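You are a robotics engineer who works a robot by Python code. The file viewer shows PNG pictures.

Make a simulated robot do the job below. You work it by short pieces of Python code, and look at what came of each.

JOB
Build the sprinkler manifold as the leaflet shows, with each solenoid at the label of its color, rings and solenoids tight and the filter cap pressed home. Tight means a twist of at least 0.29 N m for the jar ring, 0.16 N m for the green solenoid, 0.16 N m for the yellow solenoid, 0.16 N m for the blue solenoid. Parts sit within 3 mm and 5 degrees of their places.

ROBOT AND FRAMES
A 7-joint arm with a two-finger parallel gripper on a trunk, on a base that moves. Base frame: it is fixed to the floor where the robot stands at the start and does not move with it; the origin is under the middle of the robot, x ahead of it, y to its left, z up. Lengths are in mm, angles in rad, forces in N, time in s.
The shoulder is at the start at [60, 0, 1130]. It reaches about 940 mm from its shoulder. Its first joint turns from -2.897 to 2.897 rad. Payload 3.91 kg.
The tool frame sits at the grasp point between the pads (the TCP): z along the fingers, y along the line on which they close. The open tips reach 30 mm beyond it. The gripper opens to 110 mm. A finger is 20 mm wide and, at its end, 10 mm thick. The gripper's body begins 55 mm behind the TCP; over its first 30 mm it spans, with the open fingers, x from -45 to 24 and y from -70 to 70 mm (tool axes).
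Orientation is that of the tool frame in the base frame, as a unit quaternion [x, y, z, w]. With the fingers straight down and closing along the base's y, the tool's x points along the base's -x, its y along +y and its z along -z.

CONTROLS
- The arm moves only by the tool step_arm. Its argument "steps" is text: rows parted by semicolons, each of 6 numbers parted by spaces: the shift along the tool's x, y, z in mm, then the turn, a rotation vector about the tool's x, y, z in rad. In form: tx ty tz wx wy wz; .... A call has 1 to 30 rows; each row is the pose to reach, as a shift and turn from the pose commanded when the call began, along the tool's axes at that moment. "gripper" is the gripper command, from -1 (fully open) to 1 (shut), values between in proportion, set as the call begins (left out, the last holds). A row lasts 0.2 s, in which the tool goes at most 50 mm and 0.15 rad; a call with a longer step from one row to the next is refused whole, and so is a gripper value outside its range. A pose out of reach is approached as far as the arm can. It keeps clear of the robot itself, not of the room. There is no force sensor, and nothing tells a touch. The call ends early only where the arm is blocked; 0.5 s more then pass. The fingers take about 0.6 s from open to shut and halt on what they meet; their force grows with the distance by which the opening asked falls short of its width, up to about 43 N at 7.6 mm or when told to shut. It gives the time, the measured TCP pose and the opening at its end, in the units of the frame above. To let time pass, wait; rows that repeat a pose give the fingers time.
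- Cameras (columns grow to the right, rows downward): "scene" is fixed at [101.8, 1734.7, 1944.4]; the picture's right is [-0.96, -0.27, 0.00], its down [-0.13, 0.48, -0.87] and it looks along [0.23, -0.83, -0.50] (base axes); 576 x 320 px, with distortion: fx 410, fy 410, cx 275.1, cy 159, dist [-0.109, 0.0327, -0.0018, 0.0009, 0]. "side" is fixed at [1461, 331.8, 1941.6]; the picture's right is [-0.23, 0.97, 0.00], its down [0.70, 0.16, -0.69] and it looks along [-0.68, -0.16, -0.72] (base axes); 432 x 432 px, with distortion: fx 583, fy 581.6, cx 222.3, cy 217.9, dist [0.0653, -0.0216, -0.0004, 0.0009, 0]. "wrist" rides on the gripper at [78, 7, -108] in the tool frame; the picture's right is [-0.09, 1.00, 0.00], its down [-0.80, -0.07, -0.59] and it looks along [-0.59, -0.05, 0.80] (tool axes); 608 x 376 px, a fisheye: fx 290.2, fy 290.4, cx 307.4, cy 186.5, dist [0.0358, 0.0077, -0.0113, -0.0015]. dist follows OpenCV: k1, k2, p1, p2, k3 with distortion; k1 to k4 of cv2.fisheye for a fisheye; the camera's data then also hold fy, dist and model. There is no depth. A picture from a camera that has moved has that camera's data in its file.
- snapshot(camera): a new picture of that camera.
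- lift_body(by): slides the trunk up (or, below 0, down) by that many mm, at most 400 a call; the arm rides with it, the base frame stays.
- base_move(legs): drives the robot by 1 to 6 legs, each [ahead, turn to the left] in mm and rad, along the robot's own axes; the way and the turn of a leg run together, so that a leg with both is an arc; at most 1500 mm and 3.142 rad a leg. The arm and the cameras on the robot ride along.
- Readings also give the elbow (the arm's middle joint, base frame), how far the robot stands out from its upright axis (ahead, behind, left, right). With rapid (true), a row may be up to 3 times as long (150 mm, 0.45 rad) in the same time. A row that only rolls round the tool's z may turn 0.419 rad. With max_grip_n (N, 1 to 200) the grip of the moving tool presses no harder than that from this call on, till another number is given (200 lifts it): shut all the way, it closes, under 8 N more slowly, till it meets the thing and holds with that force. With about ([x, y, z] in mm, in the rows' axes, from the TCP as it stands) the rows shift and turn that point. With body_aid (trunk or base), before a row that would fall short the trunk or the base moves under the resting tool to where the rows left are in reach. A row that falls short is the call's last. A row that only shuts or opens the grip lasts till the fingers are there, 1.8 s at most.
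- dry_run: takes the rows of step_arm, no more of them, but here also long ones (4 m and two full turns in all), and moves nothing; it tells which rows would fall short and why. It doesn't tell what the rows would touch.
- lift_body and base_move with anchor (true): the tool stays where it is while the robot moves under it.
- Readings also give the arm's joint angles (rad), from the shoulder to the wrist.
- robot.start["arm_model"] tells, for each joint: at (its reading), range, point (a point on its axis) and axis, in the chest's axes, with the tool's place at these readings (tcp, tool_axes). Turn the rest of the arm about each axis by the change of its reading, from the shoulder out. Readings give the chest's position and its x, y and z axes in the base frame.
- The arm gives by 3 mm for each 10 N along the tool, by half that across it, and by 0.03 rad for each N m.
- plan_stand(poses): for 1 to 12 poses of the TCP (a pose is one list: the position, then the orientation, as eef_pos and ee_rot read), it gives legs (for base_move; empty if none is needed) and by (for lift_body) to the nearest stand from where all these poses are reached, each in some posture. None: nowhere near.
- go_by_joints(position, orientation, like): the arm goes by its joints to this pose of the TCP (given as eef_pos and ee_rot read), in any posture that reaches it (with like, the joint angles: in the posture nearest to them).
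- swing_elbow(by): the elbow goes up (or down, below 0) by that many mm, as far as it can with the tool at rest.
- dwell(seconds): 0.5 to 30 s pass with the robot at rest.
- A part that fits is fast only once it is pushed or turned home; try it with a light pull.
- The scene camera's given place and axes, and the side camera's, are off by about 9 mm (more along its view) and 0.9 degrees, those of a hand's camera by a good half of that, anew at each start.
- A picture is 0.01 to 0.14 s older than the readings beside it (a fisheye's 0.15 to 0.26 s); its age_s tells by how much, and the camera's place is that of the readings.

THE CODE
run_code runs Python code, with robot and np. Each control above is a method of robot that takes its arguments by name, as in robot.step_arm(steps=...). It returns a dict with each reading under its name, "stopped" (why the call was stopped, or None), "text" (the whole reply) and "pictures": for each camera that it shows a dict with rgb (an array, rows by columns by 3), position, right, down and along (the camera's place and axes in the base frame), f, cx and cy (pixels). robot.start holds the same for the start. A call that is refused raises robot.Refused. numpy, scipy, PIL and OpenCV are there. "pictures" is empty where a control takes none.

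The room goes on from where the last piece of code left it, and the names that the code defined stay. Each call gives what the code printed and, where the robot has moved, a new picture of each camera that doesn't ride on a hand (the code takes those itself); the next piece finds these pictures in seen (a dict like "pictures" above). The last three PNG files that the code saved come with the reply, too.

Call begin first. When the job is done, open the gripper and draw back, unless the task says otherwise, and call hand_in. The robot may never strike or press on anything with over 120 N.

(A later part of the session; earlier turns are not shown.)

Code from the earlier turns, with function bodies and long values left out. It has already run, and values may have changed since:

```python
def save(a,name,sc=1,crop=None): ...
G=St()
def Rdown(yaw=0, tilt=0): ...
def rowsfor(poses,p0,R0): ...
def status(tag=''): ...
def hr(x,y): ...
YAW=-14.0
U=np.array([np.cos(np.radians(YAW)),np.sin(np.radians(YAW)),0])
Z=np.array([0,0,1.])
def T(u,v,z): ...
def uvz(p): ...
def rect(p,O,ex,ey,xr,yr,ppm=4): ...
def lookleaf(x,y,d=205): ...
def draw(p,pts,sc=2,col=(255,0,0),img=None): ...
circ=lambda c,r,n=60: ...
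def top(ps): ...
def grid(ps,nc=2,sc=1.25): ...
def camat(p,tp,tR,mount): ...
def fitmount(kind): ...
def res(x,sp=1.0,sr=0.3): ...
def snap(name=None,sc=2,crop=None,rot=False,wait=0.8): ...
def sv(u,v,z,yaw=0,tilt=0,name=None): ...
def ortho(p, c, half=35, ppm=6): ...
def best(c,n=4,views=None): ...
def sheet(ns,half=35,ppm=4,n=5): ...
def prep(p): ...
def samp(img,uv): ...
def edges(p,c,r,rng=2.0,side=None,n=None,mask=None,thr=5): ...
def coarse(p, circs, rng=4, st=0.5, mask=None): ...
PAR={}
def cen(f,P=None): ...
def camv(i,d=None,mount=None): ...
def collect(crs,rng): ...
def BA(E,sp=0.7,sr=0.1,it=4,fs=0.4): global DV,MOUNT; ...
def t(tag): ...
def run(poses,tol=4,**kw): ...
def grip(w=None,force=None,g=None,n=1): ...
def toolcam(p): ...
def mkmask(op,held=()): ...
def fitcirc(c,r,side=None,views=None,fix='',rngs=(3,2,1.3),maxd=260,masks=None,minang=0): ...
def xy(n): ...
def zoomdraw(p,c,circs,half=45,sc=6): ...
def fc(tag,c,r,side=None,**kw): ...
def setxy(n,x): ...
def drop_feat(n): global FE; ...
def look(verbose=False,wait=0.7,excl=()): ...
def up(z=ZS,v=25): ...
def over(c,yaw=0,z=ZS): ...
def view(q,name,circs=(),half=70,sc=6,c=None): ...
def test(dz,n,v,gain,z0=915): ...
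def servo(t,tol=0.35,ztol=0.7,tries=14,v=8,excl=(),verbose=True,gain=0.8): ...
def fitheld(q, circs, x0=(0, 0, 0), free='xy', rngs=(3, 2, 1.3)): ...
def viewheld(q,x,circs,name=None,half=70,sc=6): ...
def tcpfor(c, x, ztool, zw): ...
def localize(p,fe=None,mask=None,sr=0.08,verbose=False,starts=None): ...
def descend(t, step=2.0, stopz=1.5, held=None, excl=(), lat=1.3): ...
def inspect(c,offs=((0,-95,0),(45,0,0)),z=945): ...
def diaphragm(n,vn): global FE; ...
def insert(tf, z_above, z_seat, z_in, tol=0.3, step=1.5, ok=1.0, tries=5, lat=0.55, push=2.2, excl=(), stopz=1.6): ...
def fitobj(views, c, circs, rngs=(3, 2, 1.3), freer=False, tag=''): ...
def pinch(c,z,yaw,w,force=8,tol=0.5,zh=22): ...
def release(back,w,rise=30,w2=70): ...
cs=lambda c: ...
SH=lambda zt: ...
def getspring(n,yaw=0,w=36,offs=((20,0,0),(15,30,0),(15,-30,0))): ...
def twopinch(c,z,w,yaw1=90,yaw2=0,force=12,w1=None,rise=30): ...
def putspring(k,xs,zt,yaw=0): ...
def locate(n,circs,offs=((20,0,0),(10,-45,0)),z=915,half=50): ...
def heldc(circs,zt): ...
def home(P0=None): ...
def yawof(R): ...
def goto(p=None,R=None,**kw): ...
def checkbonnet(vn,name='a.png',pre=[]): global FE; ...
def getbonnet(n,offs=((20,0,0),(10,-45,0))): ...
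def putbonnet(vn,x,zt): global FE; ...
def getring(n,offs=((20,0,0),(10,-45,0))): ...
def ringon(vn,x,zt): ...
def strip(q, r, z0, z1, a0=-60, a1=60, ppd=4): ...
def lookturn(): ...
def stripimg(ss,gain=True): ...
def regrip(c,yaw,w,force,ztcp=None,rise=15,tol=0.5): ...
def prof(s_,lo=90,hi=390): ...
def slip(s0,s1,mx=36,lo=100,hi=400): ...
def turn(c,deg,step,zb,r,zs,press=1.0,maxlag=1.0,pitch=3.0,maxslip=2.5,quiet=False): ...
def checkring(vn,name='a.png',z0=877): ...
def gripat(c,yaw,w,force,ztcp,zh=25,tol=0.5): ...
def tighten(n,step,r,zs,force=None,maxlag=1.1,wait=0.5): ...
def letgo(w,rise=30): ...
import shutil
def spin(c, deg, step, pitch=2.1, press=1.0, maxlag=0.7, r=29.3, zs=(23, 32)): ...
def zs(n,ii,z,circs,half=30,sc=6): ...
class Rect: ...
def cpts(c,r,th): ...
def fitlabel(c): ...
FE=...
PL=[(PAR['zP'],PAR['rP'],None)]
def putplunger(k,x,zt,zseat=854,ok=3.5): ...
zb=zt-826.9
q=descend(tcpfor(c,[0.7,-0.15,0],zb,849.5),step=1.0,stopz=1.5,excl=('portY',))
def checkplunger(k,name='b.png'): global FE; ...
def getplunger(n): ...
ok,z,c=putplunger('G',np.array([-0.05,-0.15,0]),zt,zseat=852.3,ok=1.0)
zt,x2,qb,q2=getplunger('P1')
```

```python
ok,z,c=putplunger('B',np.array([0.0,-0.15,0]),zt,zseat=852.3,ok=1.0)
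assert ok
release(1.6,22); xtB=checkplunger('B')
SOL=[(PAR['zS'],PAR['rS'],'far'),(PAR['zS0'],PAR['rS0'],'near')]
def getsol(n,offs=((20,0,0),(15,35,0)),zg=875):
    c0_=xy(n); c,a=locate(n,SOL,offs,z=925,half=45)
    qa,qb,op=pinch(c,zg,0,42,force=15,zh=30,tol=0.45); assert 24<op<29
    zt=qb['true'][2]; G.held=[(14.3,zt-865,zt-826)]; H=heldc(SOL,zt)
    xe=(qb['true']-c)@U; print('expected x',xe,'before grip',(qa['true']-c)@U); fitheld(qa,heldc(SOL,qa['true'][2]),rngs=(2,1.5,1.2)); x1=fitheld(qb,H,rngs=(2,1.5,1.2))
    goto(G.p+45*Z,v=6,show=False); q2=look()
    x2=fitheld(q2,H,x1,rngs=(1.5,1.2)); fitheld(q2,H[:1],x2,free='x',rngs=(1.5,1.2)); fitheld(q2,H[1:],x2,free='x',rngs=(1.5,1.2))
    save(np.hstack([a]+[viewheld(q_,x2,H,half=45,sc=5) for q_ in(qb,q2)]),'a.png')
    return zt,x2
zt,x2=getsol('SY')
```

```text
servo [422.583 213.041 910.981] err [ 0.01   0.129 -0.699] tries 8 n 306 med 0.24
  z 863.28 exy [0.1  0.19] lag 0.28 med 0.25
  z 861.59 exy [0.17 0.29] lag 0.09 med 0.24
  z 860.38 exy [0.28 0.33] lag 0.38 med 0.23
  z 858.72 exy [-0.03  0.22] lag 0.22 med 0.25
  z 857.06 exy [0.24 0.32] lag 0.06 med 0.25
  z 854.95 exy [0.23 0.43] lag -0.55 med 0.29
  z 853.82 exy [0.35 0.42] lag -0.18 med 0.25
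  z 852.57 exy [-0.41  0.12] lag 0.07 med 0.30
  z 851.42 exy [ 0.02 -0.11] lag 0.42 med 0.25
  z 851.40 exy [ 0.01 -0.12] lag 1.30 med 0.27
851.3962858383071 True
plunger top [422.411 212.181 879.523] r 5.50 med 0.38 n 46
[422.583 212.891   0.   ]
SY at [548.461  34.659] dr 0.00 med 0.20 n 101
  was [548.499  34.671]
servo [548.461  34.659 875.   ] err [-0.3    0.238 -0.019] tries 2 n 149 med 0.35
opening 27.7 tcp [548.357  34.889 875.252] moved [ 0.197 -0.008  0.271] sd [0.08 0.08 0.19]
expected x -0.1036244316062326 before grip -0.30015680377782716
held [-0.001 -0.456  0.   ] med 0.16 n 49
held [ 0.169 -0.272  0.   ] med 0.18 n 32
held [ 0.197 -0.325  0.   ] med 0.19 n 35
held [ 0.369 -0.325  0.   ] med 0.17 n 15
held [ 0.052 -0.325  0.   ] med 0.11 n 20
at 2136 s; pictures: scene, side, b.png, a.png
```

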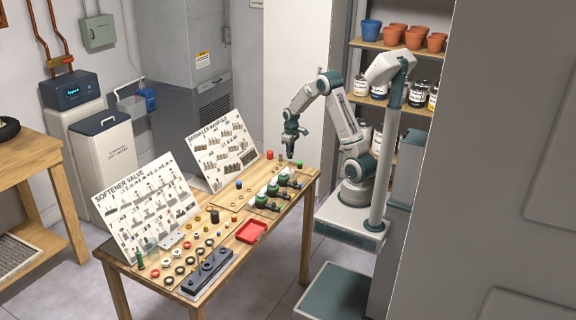

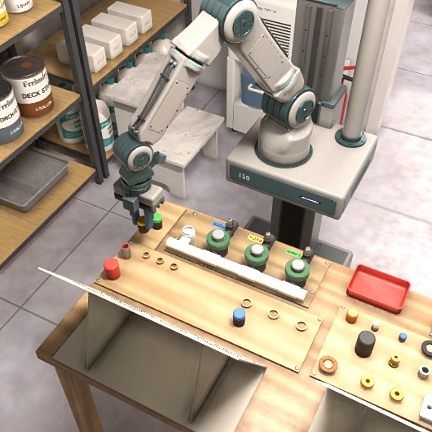

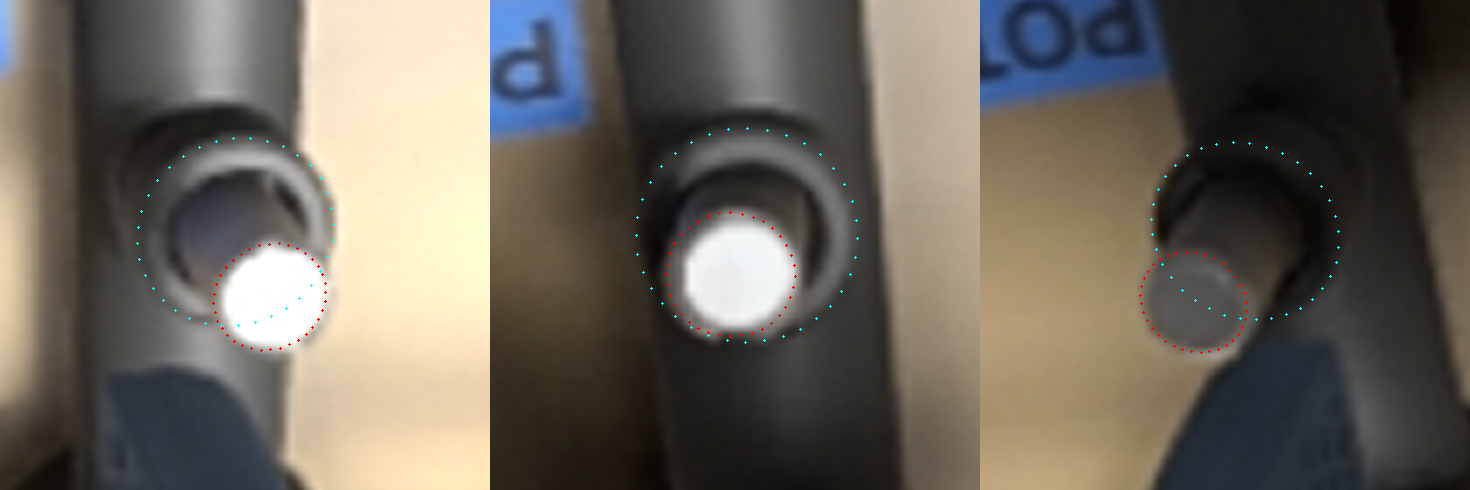

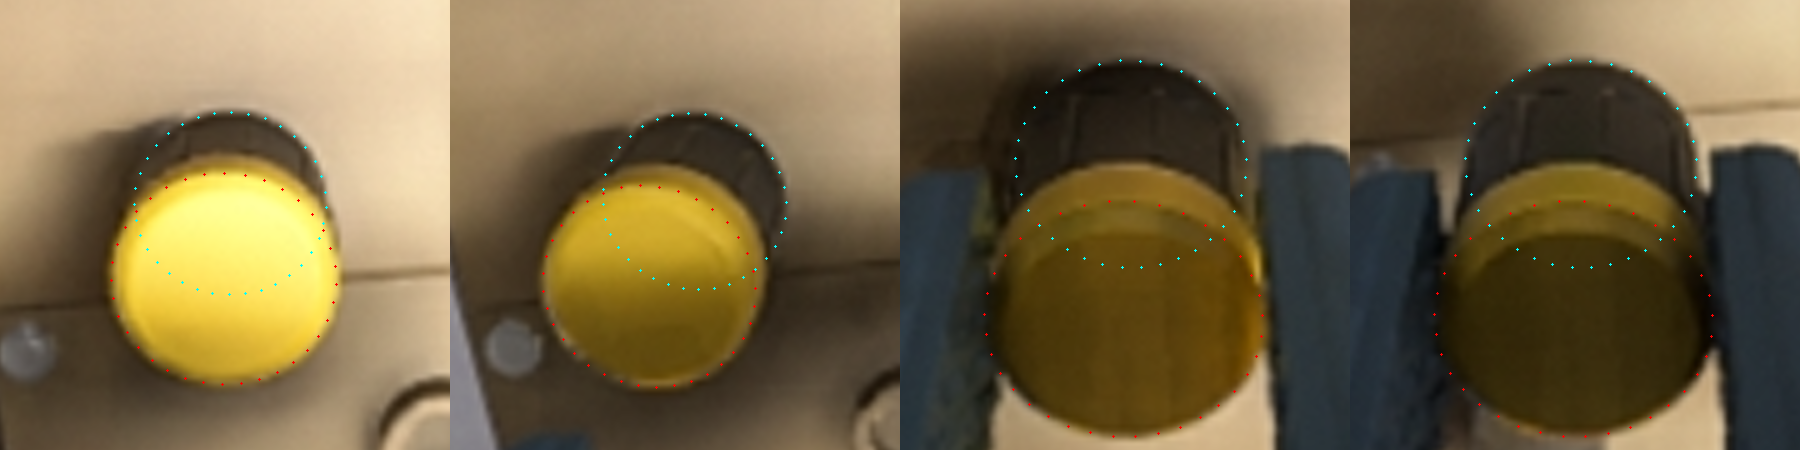

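```python
def solon(k,x,zt):
    zb=zt-826.9; c=xy('port'+k); over(c,z=990); goto(np.r_[c[:2],905+zb],v=20,show=False); q0=look()
    drop_feat('port'+k)
    tf=lambda z:tcpfor(c,x,zb,z)
    servo(tf(884),tol=0.4,v=5)
    q=descend(tf(866),step=3.0,stopz=2.0,lat=1.6)
    assert q['true'][2]-zb<868
    servo(tf(865.5),tol=0.3,v=4)
    q=descend(tf(850),step=1.5,stopz=1.5,lat=1.3); z=q['true'][2]-zb; print('solenoid bottom',z)
    fitheld(q,heldc(SOL,zt)[:1],x,free='x',rngs=(1.5,1.2))
    save(np.hstack([view(q0,None,[(c+880*Z,5.5),(c+862.5*Z,10.33)],half=60,sc=5,c=c+895*Z),view(q,None,[(c+862.5*Z,10.33)],half=60,sc=5)]),'a.png')
    return c,zb
c,zb=solon('Y',np.array([0.15,-0.2,0]),zt)
```

```text
servo [421.097 318.17  932.352] err [0.117 0.26  0.179] tries 6 n 244 med 0.19
  z 930.26 exy [ 0.702 -0.47 ] lag 0.73 rot [0.033 0.009 0.058] med 0.17
  z 926.96 exy [ 0.693 -0.474] lag 0.42 rot [ 0.037 -0.017  0.058] med 0.17
  z 924.29 exy [ 0.824 -0.156] lag 0.76 rot [0.017 0.002 0.06 ] med 0.16
  z 920.83 exy [ 0.513 -0.749] lag 0.30 rot [ 0.033 -0.004  0.055] med 0.17
  z 917.94 exy [ 0.551 -0.601] lag 0.41 rot [ 0.036 -0.002  0.055] med 0.20
  z 914.76 exy [ 0.581 -0.43 ] lag 0.23 rot [0.024 0.002 0.052] med 0.20
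  z 914.72 exy [ 0.588 -0.411] lag 0.37 rot [0.016 0.004 0.053] med 0.19
servo [421.097 318.17  913.852] err [-0.036 -0.223  0.041] tries 6 n 243 med 0.19
  z 913.42 exy [-0.391  0.799] lag 1.03 rot [ 0.036 -0.017  0.053] med 0.18
  z 911.48 exy [0.188 0.128] lag 0.59 rot [ 0.026 -0.016  0.034] med 0.19
  z 910.93 exy [0.213 0.308] lag 1.54 rot [ 0.023 -0.016  0.049] med 0.16
  contact
solenoid bottom 862.5794803235758
held [-0.615 -0.2    0.   ] med 0.16 n 15
at 2167 s; pictures: scene, side, a.png
```

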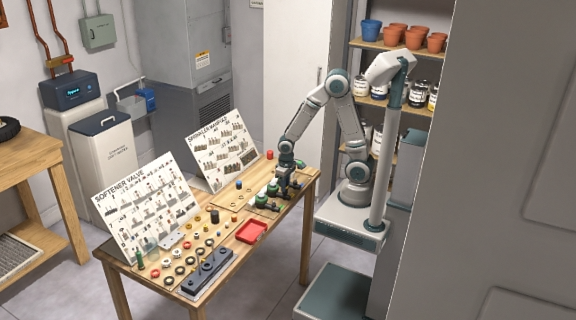

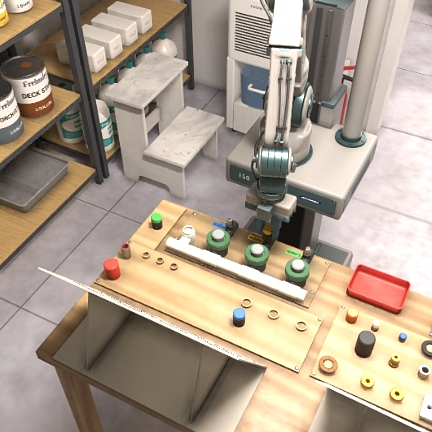

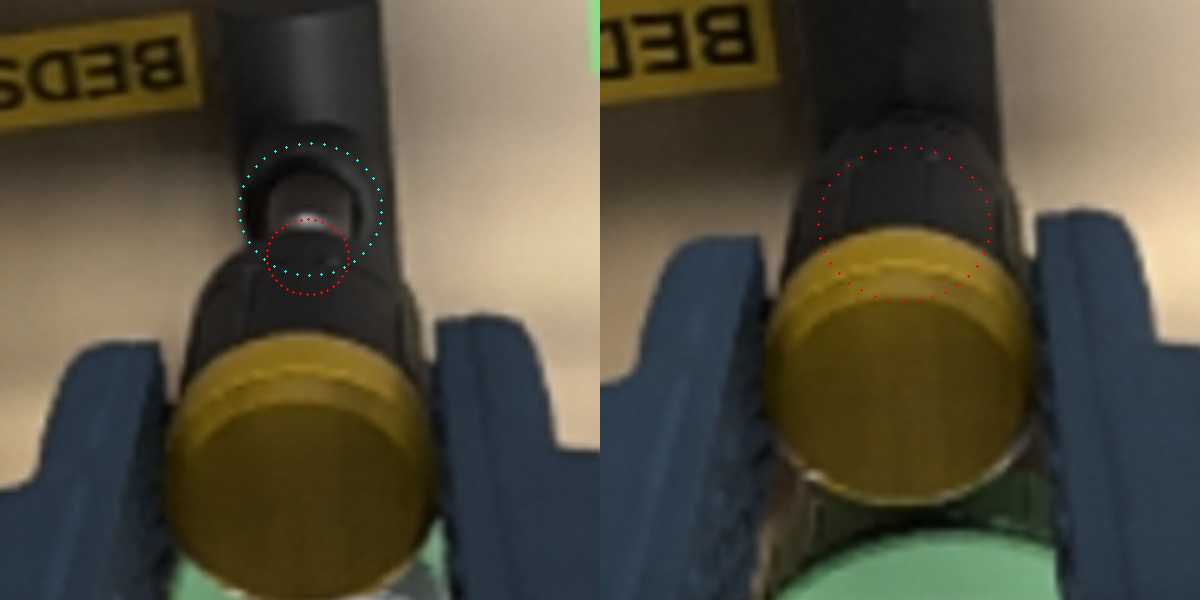

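```python
qc=G.q; x=np.array([0.15,-0.2,0]); H=heldc(SOL,zt)
goto(G.p+4*Z,v=3,show=False); ql=look(); fitheld(ql,H[:1],x,free='x',rngs=(1.5,1.2))
save(np.hstack([viewheld(q_,x,H,half=45,sc=6) for q_ in(qc,ql)]),'a.png')
for du,dv in((0,0),(0.6,0),(-0.6,0)):
    t=lambda z:tcpfor(c+T(du,dv,0),x,zb,z)
    servo(t(864.6),tol=0.3,v=4); q=descend(t(857),step=1.2,stopz=1.5,lat=1.5); print('bottom',q['true'][2]-zb,'at',uvz(q['true']-tcpfor(c,x,zb,0))[:2])
    if q['true'][2]-zb<861: break
    goto(G.p+3.5*Z,v=3,show=False); look()
```

```text
held [-0.626 -0.2    0.   ] med 0.10 n 14
servo [421.097 318.17  912.952] err [-0.216  0.12  -0.025] tries 5 n 237 med 0.21
  z 911.61 exy [-0.221  0.208] lag -0.12 rot [ 0.002 -0.022  0.047] med 0.16
  z 910.42 exy [-0.103  0.289] lag -0.10 rot [ 0.027 -0.012  0.034] med 0.18
  z 909.17 exy [-0.092  0.31 ] lag -0.16 rot [ 0.033 -0.006  0.051] med 0.17
  z 907.77 exy [0.032 0.142] lag -0.36 rot [0.025 0.008 0.031] med 0.17
  z 907.76 exy [0.038 0.138] lag 0.84 rot [0.029 0.008 0.032] med 0.17
  z 907.75 exy [0.049 0.151] lag 2.03 rot [0.028 0.006 0.029] med 0.17
  contact
bottom 859.4010741400297 at [0.049 0.151]
at 2181 s; pictures: scene, side, a.png
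```

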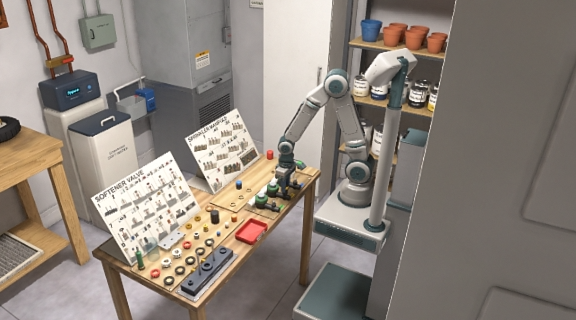

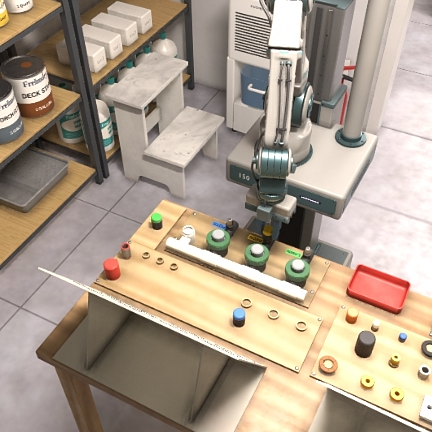

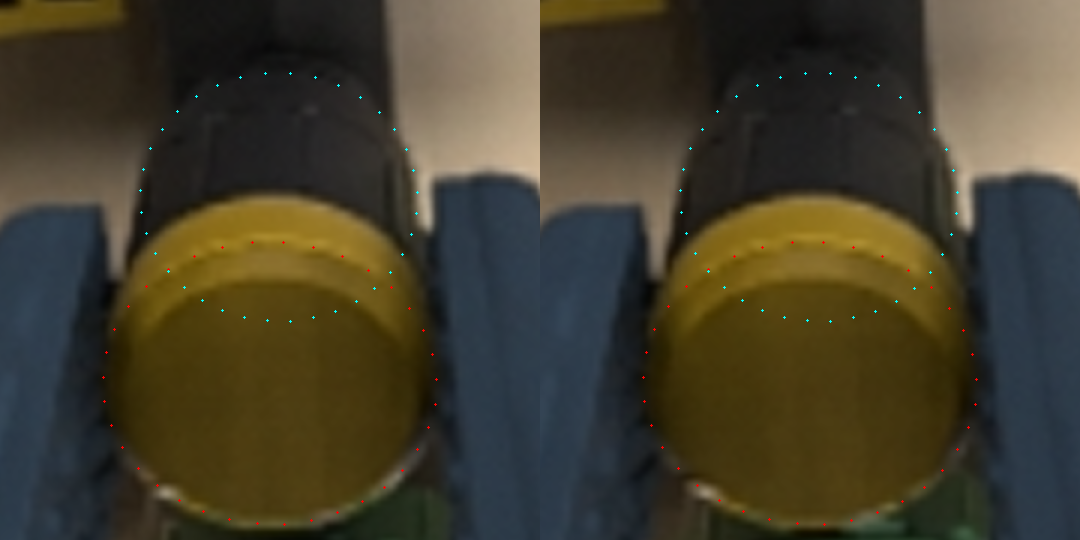

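```python
G.dxy=G.d[:2].copy()*0.7; G.dz0=G.d[2]-2.0; print(G.d)
ZSOL=(zt-851,zt-836)
tot,res_=spin(c,135,15,press=1.2,r=13.9,zs=ZSOL,maxlag=0.45)
sA=strip(G.q,13.9,*ZSOL)
if not res_:
    regrip(c,135,38,20,rise=28,tol=0.35); a,res_=spin(c,270,15,press=0.8,r=13.9,zs=ZSOL,maxlag=0.45); tot+=a
print(tot,res_,G.last['joint angles']); view(G.q,'b.png',[],half=60,sc=6); save(stripimg([sA,strip(G.q,13.9,*ZSOL)]),'a.png')
```

```text
[0.131 0.472 2.089]
to yaw -135 z [907.7 907.2 907.3] last 907.09 exy max 0.5 
  twist [ 0.2  0.3 -0.1 -0.1 -0.1  0.  -0.  -0.1 -0.1] 
  slip [0. 0. 0. 0. 0. 0. 0. 0. 0.] open 27.7 27.7 q7 2.43
servo [420.947 317.97  907.095] err [-0.369 -0.022  0.357] tries 14 n 279 med 0.20
regrip open 27.7 exy [-0.42  0.16] z 907.4 twist vis -0.05 read 0.02
to yaw -135 z [907.4 907.1 907.1 906.7 906.3 906.2] last 906.04 exy max 1.0 
  twist [-0.1  0.1  0.1  0.1  0.  -0.1 -0.  -0.1  0.1  0.1  0.2 -0.1  0.1  0.   0.  -0.  -0.2 -0. ] 
  slip [ 0.   0.2  0.  -0.2  0.   0.   0.   0.2  0.   0.   0.   0.   0.  -0.2  0.  -0.2  0.   0.2] open 27.4 27.2 q7 2.19
405 False [-0.986, 0.342, -0.761, 2.416, 0.476, 0.527, 2.185]
at 2252 s; pictures: scene, side, b.png, a.png
```

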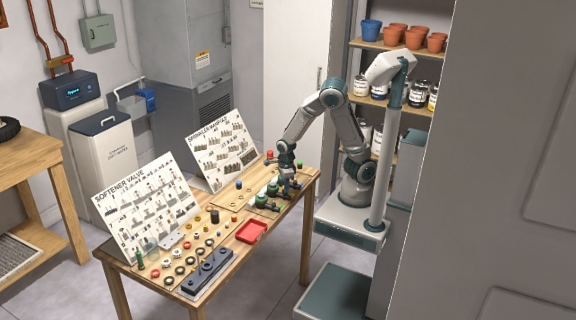

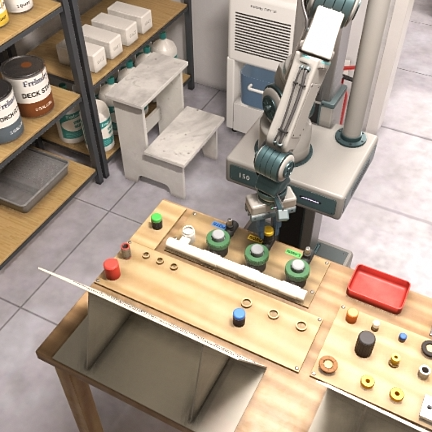

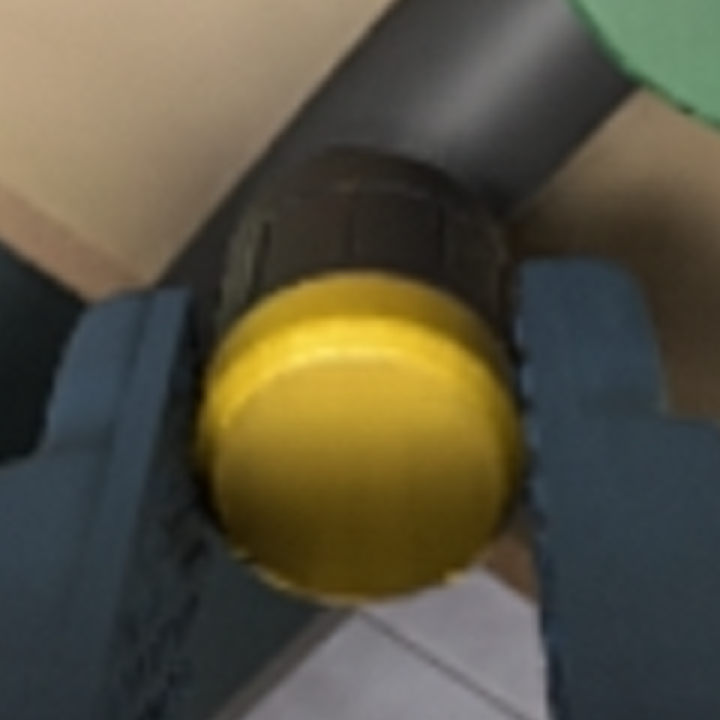

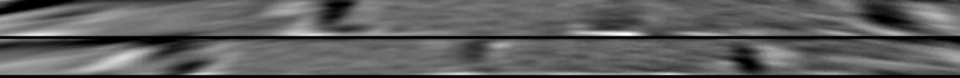

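```python
def spin(c,deg,step,pitch=1.6,press=0.8,maxlag=0.45,r=13.9,zs=None,maxslip=4):
    zs=zs or ZSOL
    y=yawof(G.R); n=int(round(deg/step)); q=G.q; out=[]; s0=strip(q,r,*zs); hit=False
    for k in range(n):
        y-=step; zc=q['true'][2]-G.dz0-press-pitch*step/360; zc=np.clip(zc,G.p[2]-0.5,G.p[2]+(2.5 if k==0 else 0.4))
        goto(np.r_[c[:2]-G.dxy,zc],Rdown(YAW+y),wv=0.14,show=False); q=lookturn(); s1=strip(q,r,*zs); sl,cc=slip(s0,s1,mx=68); s0=s1
        out.append((y,q['true'][2],np.linalg.norm((q['true']-c)[:2]),q['d'][5],q['rr'][2],sl,q['open'],cc))
        if min(q['d'][5],q['rr'][2])>maxlag or (sl<-maxslip and cc>0.6): hit=True; break
    o=np.array(out); print('to yaw %.0f'%y,'z',o[::3,1].round(1),'last %.2f'%o[-1,1],'exy max %.1f'%o[:,2].max(),'\n  twist',((o[:,3]+o[:,4])/2).round(1),'\n  slip',o[:,5].round(1),'min cc %.2f'%o[:,7].min(),'open',o[0,6],o[-1,6],'q7 %.2f'%q['q'][6])
    return (k+1)*step,hit
for k in range(3):
    if res_: break
    regrip(c,135,38,25,rise=28,tol=0.45); a,res_=spin(c,270,10); tot+=a
print(tot,res_,G.last['joint angles']); view(G.q,'b.png',[],half=60,sc=6)
```

```text
servo [420.947 317.97  906.038] err [-0.018  0.135  0.57 ] tries 1 n 281 med 0.21
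regrip open 27.3 exy [-0.31  0.12] z 906.54 twist vis -0.08 read -0.08
to yaw -135 z [906.5 906.2 906.3 906.1 905.7 905.7 905.3 905.4 905.3] last 905.22 exy max 0.8 
  twist [ 0.   0.1  0.1  0.   0.1  0.2  0.   0.2 -0.1  0.1 -0.   0.1  0.1  0.2  0.  -0.1  0.3 -0.   0.2 -0.  -0.1  0.  -0.  -0.1  0.1  0.1 -0. ] 
  slip [ 0.  -0.2  0.   0.2 -0.2  0.   0.  -0.2  0.  -0.2  0.   0.   0.2 -0.2  0.   0.2 -0.2 -0.2  0.2  0.  -0.5  0.5  0.   0.   0.   0.   0. ] min cc 0.92 open 27.3 27.3 q7 1.89
servo [420.947 317.97  905.217] err [-0.185 -0.299  0.41 ] tries 4 n 283 med 0.22
regrip open 27.1 exy [-0.21 -0.08] z 905.53 twist vis 0.03 read 0.08
to yaw -135 z [905.5 905.  905.4 905.1 904.8 904.8 904.4 904.4 904.3] last 904.25 exy max 0.6 
  twist [ 0.1  0.1  0.   0.1 -0.  -0.1 -0.1  0.  -0.3  0.1 -0.2  0.  -0.2 -0.1 -0.1 -0.1 -0.3 -0.1 -0.  -0.2 -0.1 -0.1 -0.3 -0.1 -0.  -0.1 -0. ] 
  slip [ 0.   0.   0.   0.   0.  -0.2  0.  -0.2  0.   0.   0.   0.   0.   0.   0.   0.   0.   0.   0.  -0.2  0.  -0.2  0.   0.   0.2  0.   0. ] min cc 0.93 open 27.1 27.1 q7 1.68
servo [420.947 317.97  904.255] err [-0.148  0.143 -0.03 ] tries 2 n 277 med 0.18
regrip open 27.2 exy [-0.32  0.15] z 904.26 twist vis 0.04 read 0.18
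to yaw 5 z [904.3 903.9 904.  904.  903.3] last 903.29 exy max 0.7 
  twist [-0.1 -0.1 -0.  -0.2  0.  -0.1 -0.1  0.  -0.3  0.  -0.1  0.2  0.1] 
  slip [ 0.   0.   0.   0.   0.2  0.  -0.2  0.2 -0.5  0.   0.  -0.2 -7.5] min cc 0.81 open 27.2 26.8 q7 -0.39
1075 True [-1.094, 0.394, -0.89, 2.419, 0.609, 0.552, -0.389]
at 2403 s; pictures: scene, side, b.png
```

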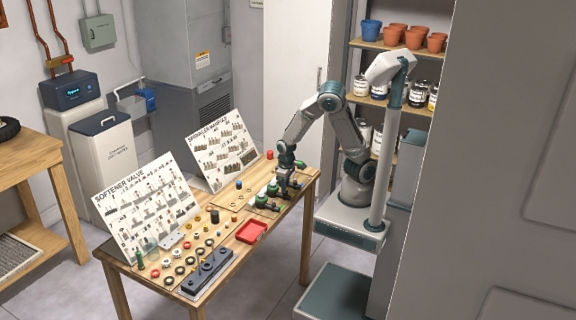

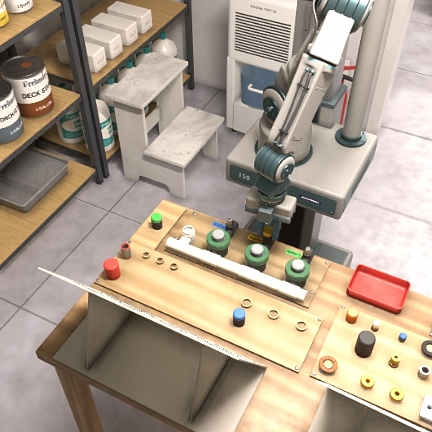

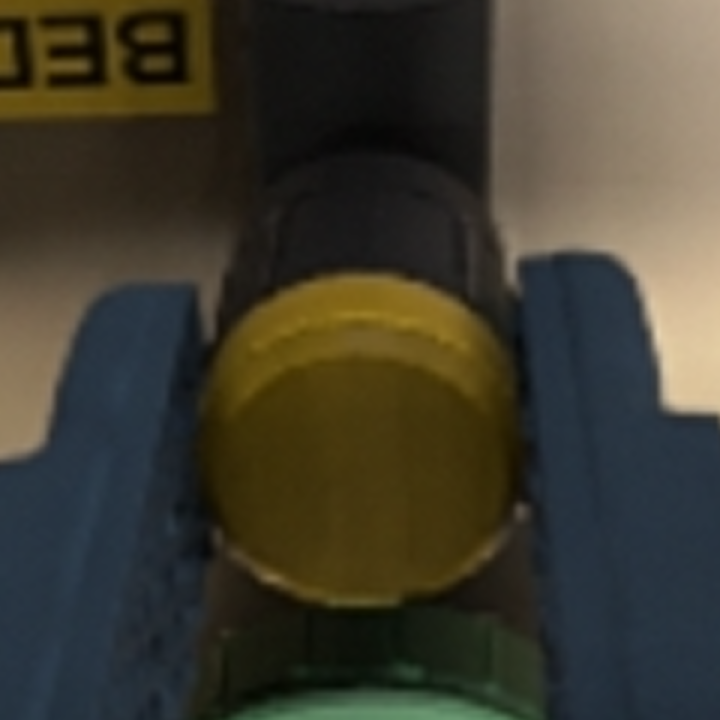

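```python
goto(G.p+0.6*Z,show=False)
ss=tighten(20,3,13.9,ZSOL,force=200,maxlag=0.65)
save(stripimg(ss),'a.png')
```

```text
open 26.5
yaw 2.0 z 903.37 twist at stop 0.52, later 0.39/0.52 slip 0.00 (0.98) turned 3.0 open 26.5
yaw -1.0 z 903.51 twist at stop 0.52, later 0.42/0.41 slip -0.50 (0.97) turned 5.5 open 26.4
yaw -4.0 z 903.57 twist at stop 0.75, later 0.61/0.64 slip -0.75 (0.96) turned 7.8 open 26.4
yaw -7.0 z 903.51 twist at stop 0.85, later 0.75/0.72 slip -0.25 (0.98) turned 10.5 open 26.4
at 2410 s; pictures: scene, side, a.png
```

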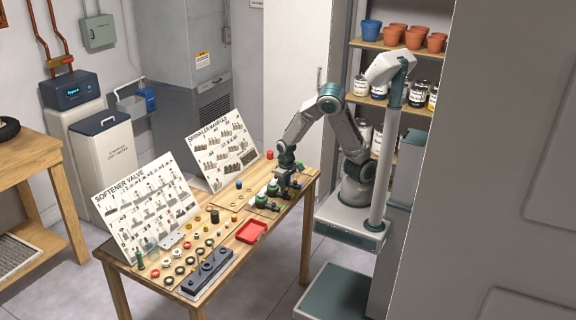

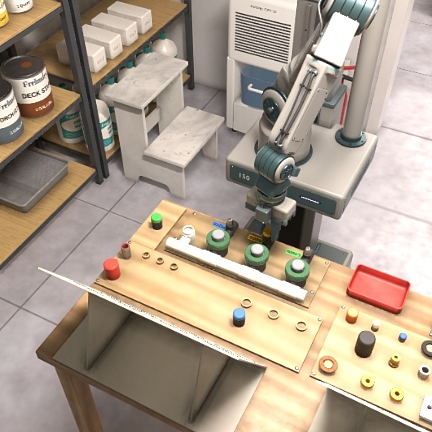

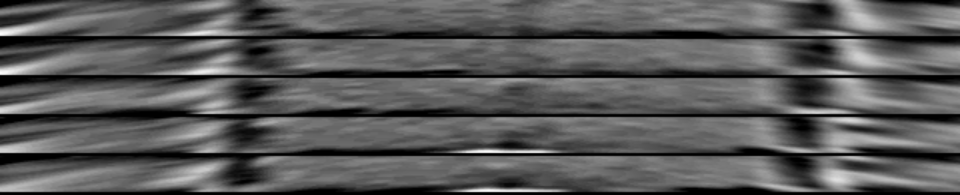

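```python
letgo(38,rise=35)
def checksol(k,name='a.png'):
    c=xy('port'+k); grip(70); qs=inspect(c,((0,-70,0),(45,0,0),(0,70,0),(0,0,-90)),z=960); ms=[q['mask'] for q in qs]
    xt=fc('solenoid top',c+891.5*Z,13.77,'far',views=qs,masks=ms,fix='r',rngs=(3,2,1.3)); print(uvz(c))
    save(np.hstack([view(q,None,[(xt[:3],13.77),(c+(xt[2]-35.1)*Z,13.8)],half=45,sc=5,c=c+875*Z) for q in qs]),name); return xt
xt=checksol('Y')
```

```text
spring-back deg: vis 0.67 read 0.58 -> about 0.37 N m
solenoid top [421.314 318.283 891.576] r 13.77 med 0.14 n 89
[420.947 317.97    0.   ]
at 2422 s; pictures: scene, side, a.png
```

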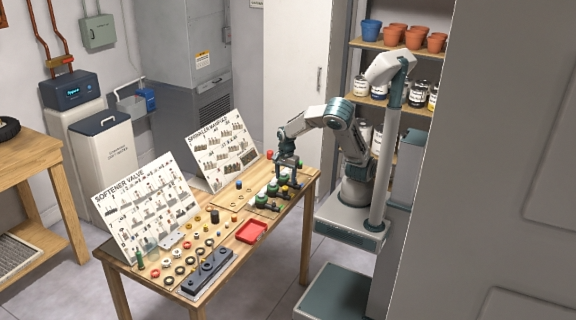

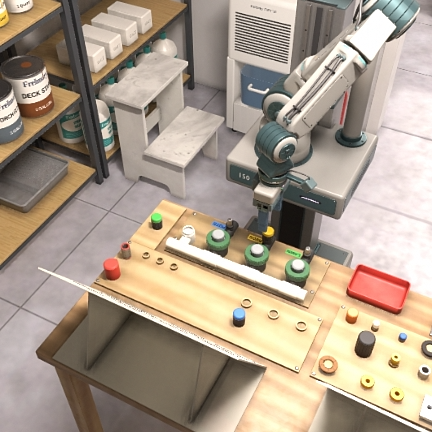

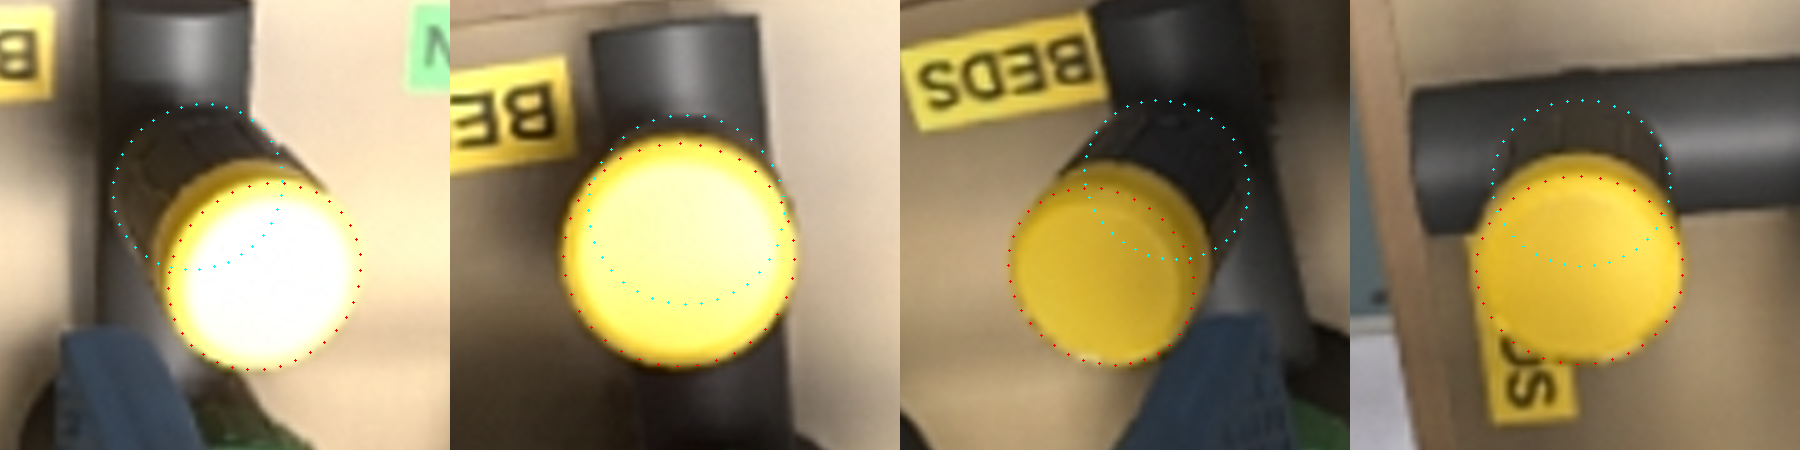

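```python
setxy('solY',T(421.1,318.1,0)); PAR['zSs']=891.5; FE+=[('solY','zSs','rS','far')]
goto(np.r_[G.p[:2],1050],show=False); home(T(540,300,1050)); ZS=990
def solon(k,x,zt):
    zb=zt-826.9; c=xy('port'+k); over(c,z=990); goto(np.r_[c[:2],905+zb],v=20,show=False); q0=look()
    drop_feat('port'+k)
    tf=lambda z,d=(0,0):tcpfor(c+T(*d,0),x,zb,z)
    servo(tf(884),tol=0.4,v=5)
    q=descend(tf(866),step=3.0,stopz=2.0,lat=1.6)
    assert q['true'][2]-zb<868
    for d in((0,0),(0,0),(0,0),(-.4,0),(.4,0)):
        servo(tf(864.6,d),tol=0.28,v=4); d0=G.d.copy()
        q=descend(tf(856),step=1.2,stopz=1.4,lat=1.5); z=q['true'][2]-zb; print('solenoid bottom',z)
        if z<861: break
        goto(G.p+3.2*Z,v=3,show=False); look()
    save(np.hstack([view(q0,None,[(c+880*Z,5.5),(c+862.5*Z,10.33)],half=60,sc=5,c=c+895*Z),view(q,None,[(c+862.5*Z,10.33)],half=60,sc=5)]),'a.png')
    G.dxy=d0[:2]*0.7; G.dz0=d0[2]
    return c,zb,z
zt,x2=getsol('SB'); shutil.copy('a.png','b.png')
c,zb,z=solon('B',np.array([x2[0]-0.05,-0.2,0]),zt)
```

```text
None t 2427.1 pos [ 597.3  161.9 1050.3] err [0.764 1.449 0.3  ] rerr(deg) [-0.128 -0.1    0.105] open 69.4 q [-0.222, 0.218, -0.044, 1.918, 0.009, 1.002, 0.166]
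SB at [655.334 356.279] dr 0.00 med 0.26 n 104
  was [655.126 356.103]
servo [655.334 356.279 875.   ] err [0.305 0.293 0.112] tries 14 n 192 med 0.22
opening 27.4 tcp [655.676 356.826 875.572] moved [0.038 0.254 0.46 ] sd [0.08 0.07 0.13]
expected x 0.34269510580331247 before grip 0.3051786250633973
held [ 0.646 -0.407  0.   ] med 0.28 n 52
held [ 0.784 -0.313  0.   ] med 0.30 n 36
held [ 0.896 -0.245  0.   ] med 0.13 n 36
held [ 1.074 -0.245  0.   ] med 0.29 n 15
held [ 0.807 -0.245  0.   ] med 0.07 n 20
servo [423.429 213.091 932.672] err [-0.162 -0.482 -0.283] tries 14 n 332 med 0.18
  z 930.12 exy [-0.088 -0.253] lag 0.73 rot [-0.109 -0.001  0.122] med 0.20
  z 926.85 exy [-0.077 -0.228] lag 0.46 rot [-0.097 -0.003  0.119] med 0.18
  z 923.62 exy [-0.49  -1.498] lag 0.24 rot [-0.111 -0.007  0.103] med 0.23
  z 920.56 exy [-0.89  -0.589] lag 0.18 rot [-0.141 -0.008  0.119] med 0.18
  z 918.43 exy [-0.117 -0.665] lag 1.04 rot [-0.13  -0.005  0.125] med 0.17
  z 915.49 exy [-0.081 -0.581] lag 0.82 rot [-0.118 -0.006  0.098] med 0.18
servo [423.429 213.091 913.272] err [-0.258 -0.051  0.009] tries 8 n 297 med 0.18
  z 912.74 exy [-0.222  0.06 ] lag 0.66 rot [-0.135 -0.002  0.116] med 0.18
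  z 911.56 exy [ 0.344 -0.82 ] lag 0.68 rot [-0.124 -0.01   0.113] med 0.23
  z 911.55 exy [ 0.385 -0.782] lag 1.87 rot [-0.093  0.002  0.125] med 0.23
  contact
solenoid bottom 862.876559496513
servo [423.429 213.091 913.272] err [-0.811  0.456 -0.126] tries 14 n 297 med 0.19
  z 911.87 exy [-0.791  0.382] lag -0.07 rot [-0.113 -0.012  0.123] med 0.20
  z 910.64 exy [-0.771  0.398] lag -0.11 rot [-0.107 -0.012  0.118] med 0.21
  z 909.39 exy [-0.7    0.551] lag -0.15 rot [-0.129 -0.006  0.106] med 0.19
  z 907.89 exy [-0.33   0.363] lag -0.46 rot [-0.129 -0.006  0.115] med 0.23
  z 907.89 exy [-0.331  0.353] lag 0.74 rot [-0.124 -0.001  0.119] med 0.23
  z 907.84 exy [-0.312  0.394] lag 1.90 rot [-0.126 -0.006  0.123] med 0.24
  contact
solenoid bottom 859.1705019054089
at 2521 s; pictures: scene, side, b.png, a.png
```

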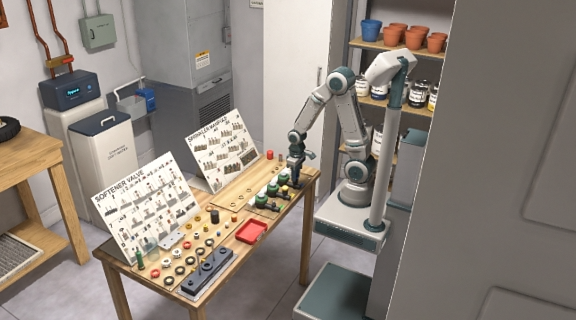

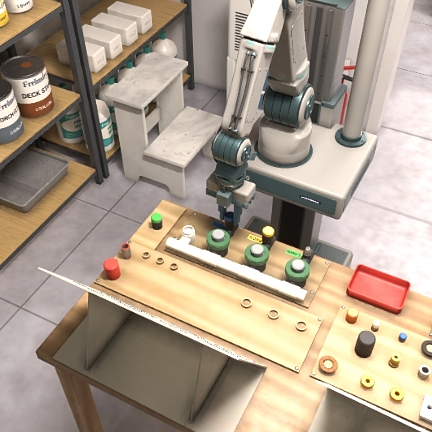

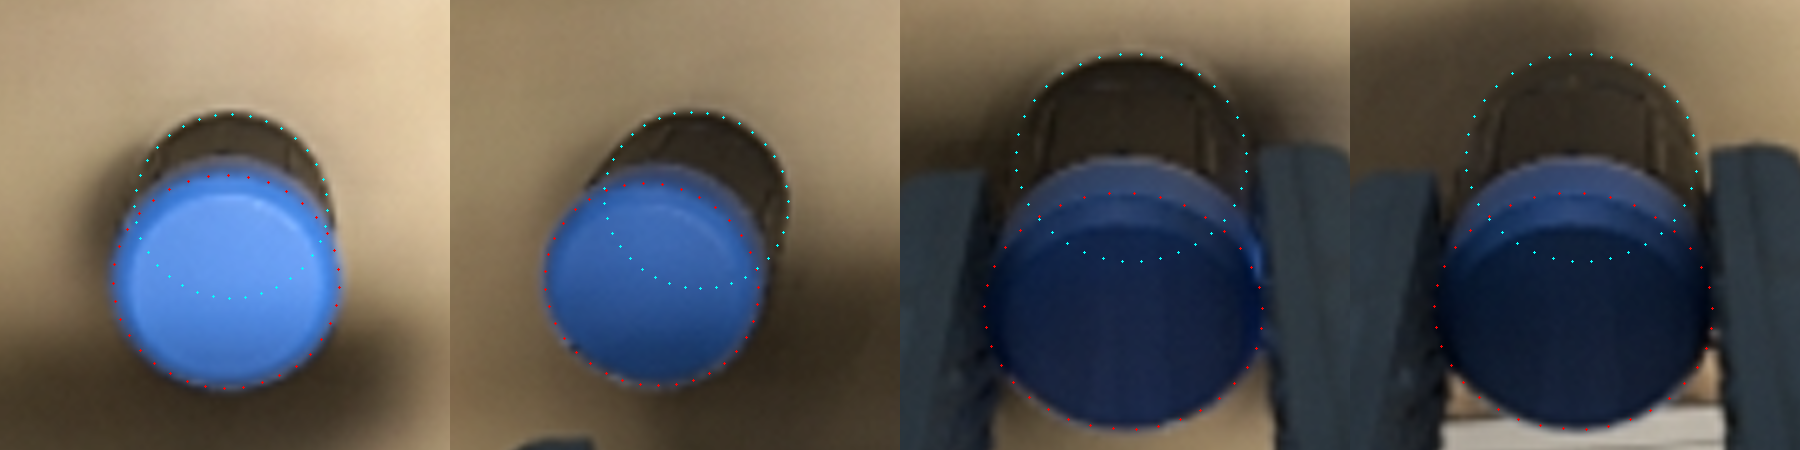

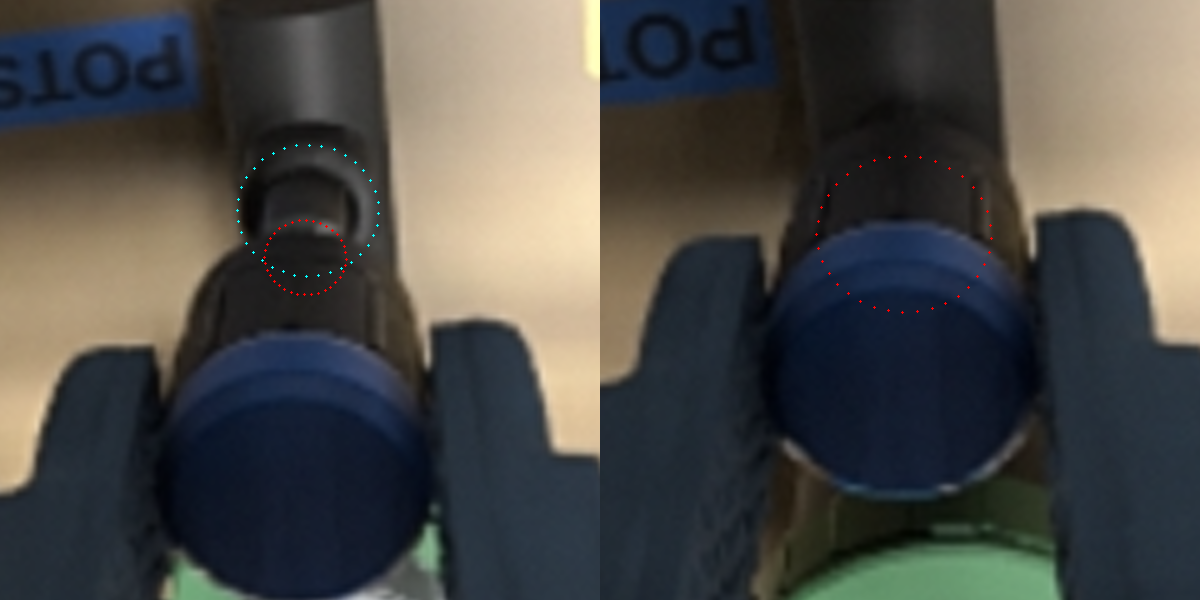

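```python
ZSOL=(zt-851,zt-836)
tot,res_=spin(c,135,15,press=1.2)
for k in range(2):
    if res_: break
    regrip(c,135,38,22,rise=28,tol=0.45); a,res_=spin(c,270,15); tot+=a
print(tot,res_,G.last['joint angles']); view(G.q,'b.png',[],half=60,sc=6)
```

```text
to yaw -135 z [907.9 907.6 907.4] last 907.30 exy max 0.6 
  twist [ 0.2  0.  -0.2  0.2  0.  -0.1  0.  -0.  -0.3] 
  slip [-0.2  0.   0.   0.   0.  -0.2  0.   0.   0. ] min cc 0.95 open 27.8 27.8 q7 2.00
servo [422.583 212.891 907.297] err [-0.266  0.339 -0.022] tries 2 n 219 med 0.26
regrip open 27.5 exy [-1.04  0.03] z 907.27 twist vis -0.20 read -0.08
to yaw -135 z [907.2 906.7 906.8 906.7 906.2 906. ] last 905.95 exy max 0.9 
  twist [ 0.1  0.3  0.   0.   0.2  0.1  0.2  0.   0.2  0.1  0.   0.2  0.2  0.1  0.  -0.1 -0.1 -0.2] 
  slip [ 0.   0.   0.   0.   0.   0.  -0.2  0.   0.   0.  -0.2  0.   0.2  0.   0.   0.   0.   0. ] min cc 0.91 open 27.5 27.5 q7 1.66
servo [422.583 212.891 905.949] err [-0.334 -0.035 -0.034] tries 2 n 210 med 0.21
regrip open 27.2 exy [-0.47  0.04] z 906.05 twist vis 0.07 read 0.08
to yaw -135 z [906.  905.6 905.6 905.3 904.8 904.7] last 904.71 exy max 0.7 
  twist [ 0.   0.1  0.   0.1  0.1  0.2  0.1  0.   0.2  0.2 -0.1 -0.1  0.   0.1  0.2 -0.1  0.1  0.1] 
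  slip [ 0.   0.   0.   0.   0.   0.   0.   0.   0.   0.  -0.2 -0.2  0.   0.   0.2  0.   0.   0.2] min cc 0.94 open 27.2 27.2 q7 1.37
675 False [-1.077, 0.635, -1.302, 2.457, 0.974, 0.761, 1.368]
at 2622 s; pictures: scene, side, b.png
```

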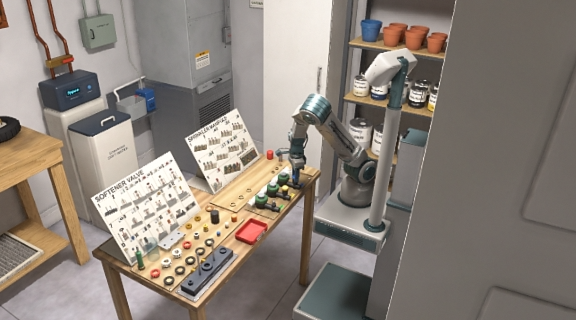

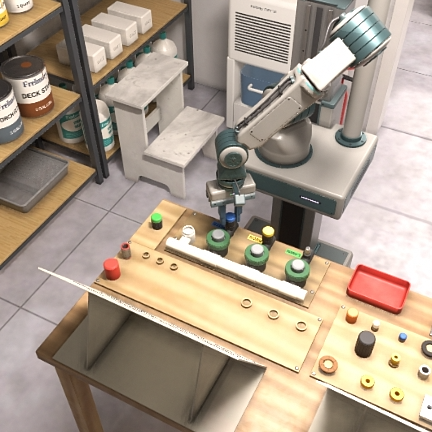

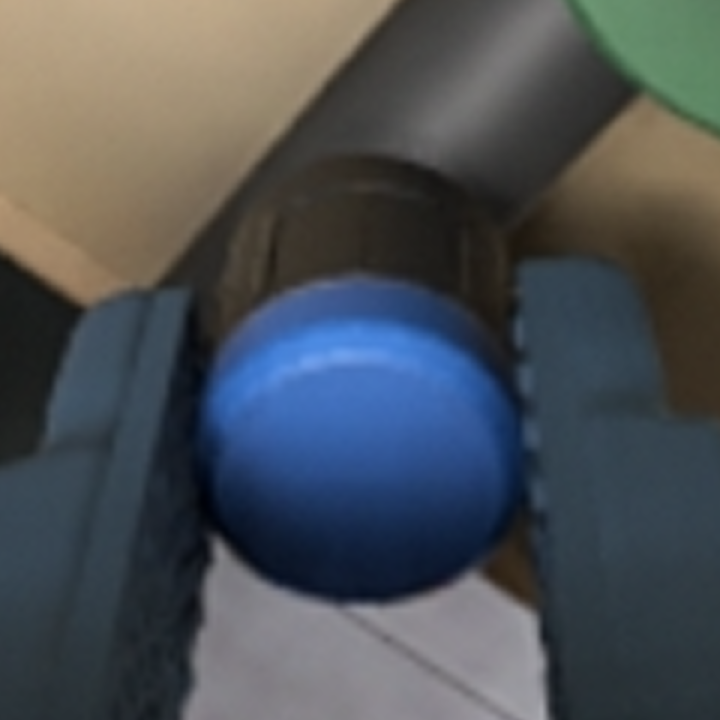

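```python
zk=G.q['true'][2]; held=G.held
goto(G.p+0.8*Z,show=False); grip(38,n=2); goto(G.p+35*Z,v=8,show=False); goto(np.r_[G.p[:2],1050],Rdown(YAW),show=False); home(T(480,230,1050))
G.held=held; gripat(c,135,38,25,zk+0.3,zh=28,tol=0.45); a,res_=spin(c,270,15); tot+=a
if not res_:
    regrip(c,135,38,25,rise=28,tol=0.45); a,res_=spin(c,270,10); tot+=a
print(tot,res_,G.last['joint angles']); view(G.q,'b.png',[],half=60,sc=6)
```

```text
None t 2632.8 pos [ 521.8  107.2 1049.5] err [ 0.416  0.154 -0.5  ] rerr(deg) [ 0.014  0.114 -0.009] open 38.2 q [-0.246, 0.063, -0.232, 2.122, 0.019, 0.962, -0.002]
servo [422.583 212.891 905.014] err [-0.177 -0.077  0.483] tries 6 n 214 med 0.21
grip open 27.3 exy [-0.33 -0.1 ] z 905.42 twist vis 0.08 read 0.08
to yaw -135 z [905.5 904.9 905.  904.8 904.2 904.1] last 904.14 exy max 0.6 
  twist [ 0.  -0.1 -0.1 -0.1 -0.1 -0.1 -0.   0.   0.3 -0.  -0.  -0.2  0.  -0.2  0.   0.1 -0.2  0. ] 
  slip [0.2 0.  0.  0.2 0.  0.  0.  0.  0.  0.  0.  0.2 0.  0.  0.  0.  0.2 0.2] min cc 0.87 open 27.3 27.3 q7 1.36
servo [422.583 212.891 904.138] err [ 0.075  0.292 -0.031] tries 2 n 222 med 0.29
regrip open 27.3 exy [-0.9  -0.11] z 904.07 twist vis 0.11 read 0.18
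to yaw 5 z [904.  903.8 903.6 903.7 903.1] last 903.14 exy max 0.7 
  twist [-0.1 -0.  -0.1  0.3  0.2  0.2  0.   0.3 -0.   0.3  0.3  0.3  0.5] 
  slip [ 0.   0.   0.2  0.   0.   0.2  0.   0.   0.   0.   0.   0.  -2.5] min cc 0.95 open 27.2 27.5 q7 -0.75
1075 True [-0.813, 0.382, -0.939, 2.456, 0.625, 0.543, -0.747]
at 2712 s; pictures: scene, side, b.png
```

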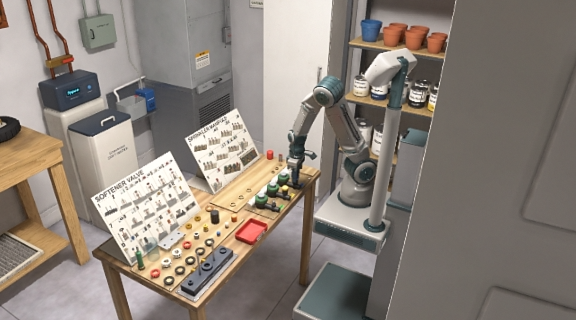

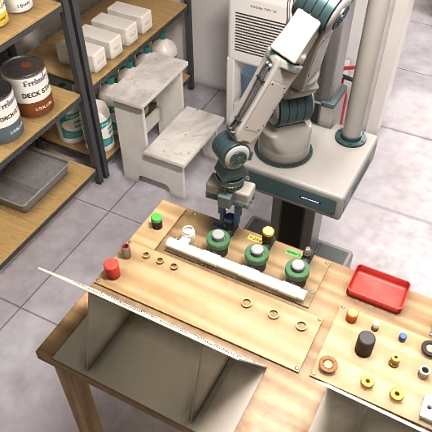

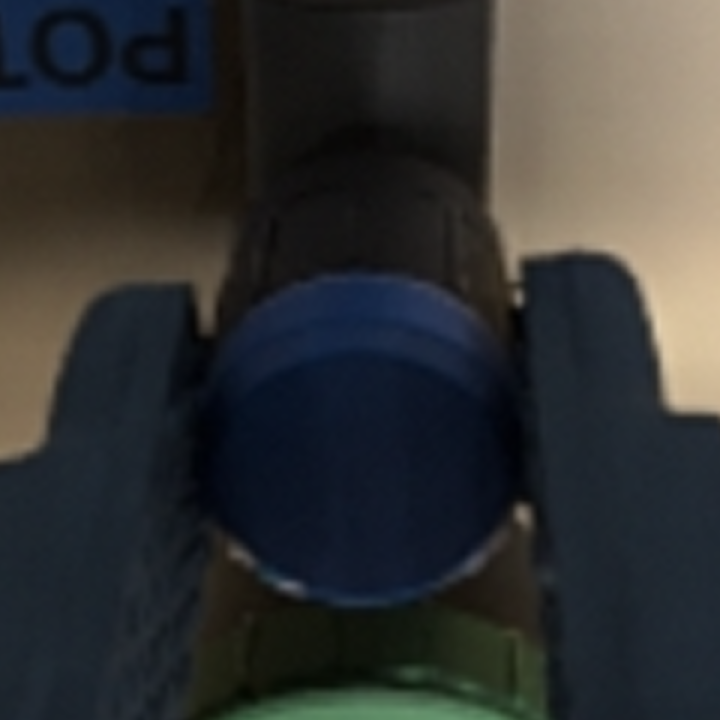

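```python
goto(G.p+0.6*Z,show=False)
ss=tighten(14,3,13.9,ZSOL,force=200,maxlag=0.68)
save(stripimg(ss),'b.png')
letgo(38,rise=35); xt=checksol('B')
```

```text
open 26.9
yaw 2.0 z 903.08 twist at stop 0.75, later 0.65/0.75 slip 0.00 (0.98) turned 3.0 open 26.9
yaw -1.0 z 903.43 twist at stop 0.64, later 0.56/0.52 slip 0.00 (0.98) turned 6.0 open 26.9
yaw -4.0 z 903.33 twist at stop 0.75, later 0.60/0.62 slip -3.00 (0.96) turned 6.0 open 26.9
yaw -7.0 z 903.51 twist at stop 0.72, later 0.51/0.61 slip -3.00 (0.90) turned 6.0 open 26.9
yaw -10.0 z 903.43 twist at stop 0.35, later 0.26/0.35 slip -3.50 (0.86) turned 5.5 open 26.9
yaw -13.0 z 903.29 twist at stop 0.76, later 0.68/0.65 slip -2.00 (0.86) turned 6.5 open 26.8
yaw -16.0 z 903.43 twist at stop 0.68, later 0.61/0.57 slip -3.00 (0.96) turned 6.5 open 26.8
yaw -19.0 z 903.43 twist at stop 1.09, later 1.05/1.06 slip -3.00 (0.90) turned 6.5 open 26.8
spring-back deg: vis 1.02 read 1.05 -> about 0.60 N m
solenoid top [422.546 213.367 891.334] r 13.77 med 0.21 n 97
[422.583 212.891   0.   ]
at 2737 s; pictures: scene, side, b.png, a.png
```

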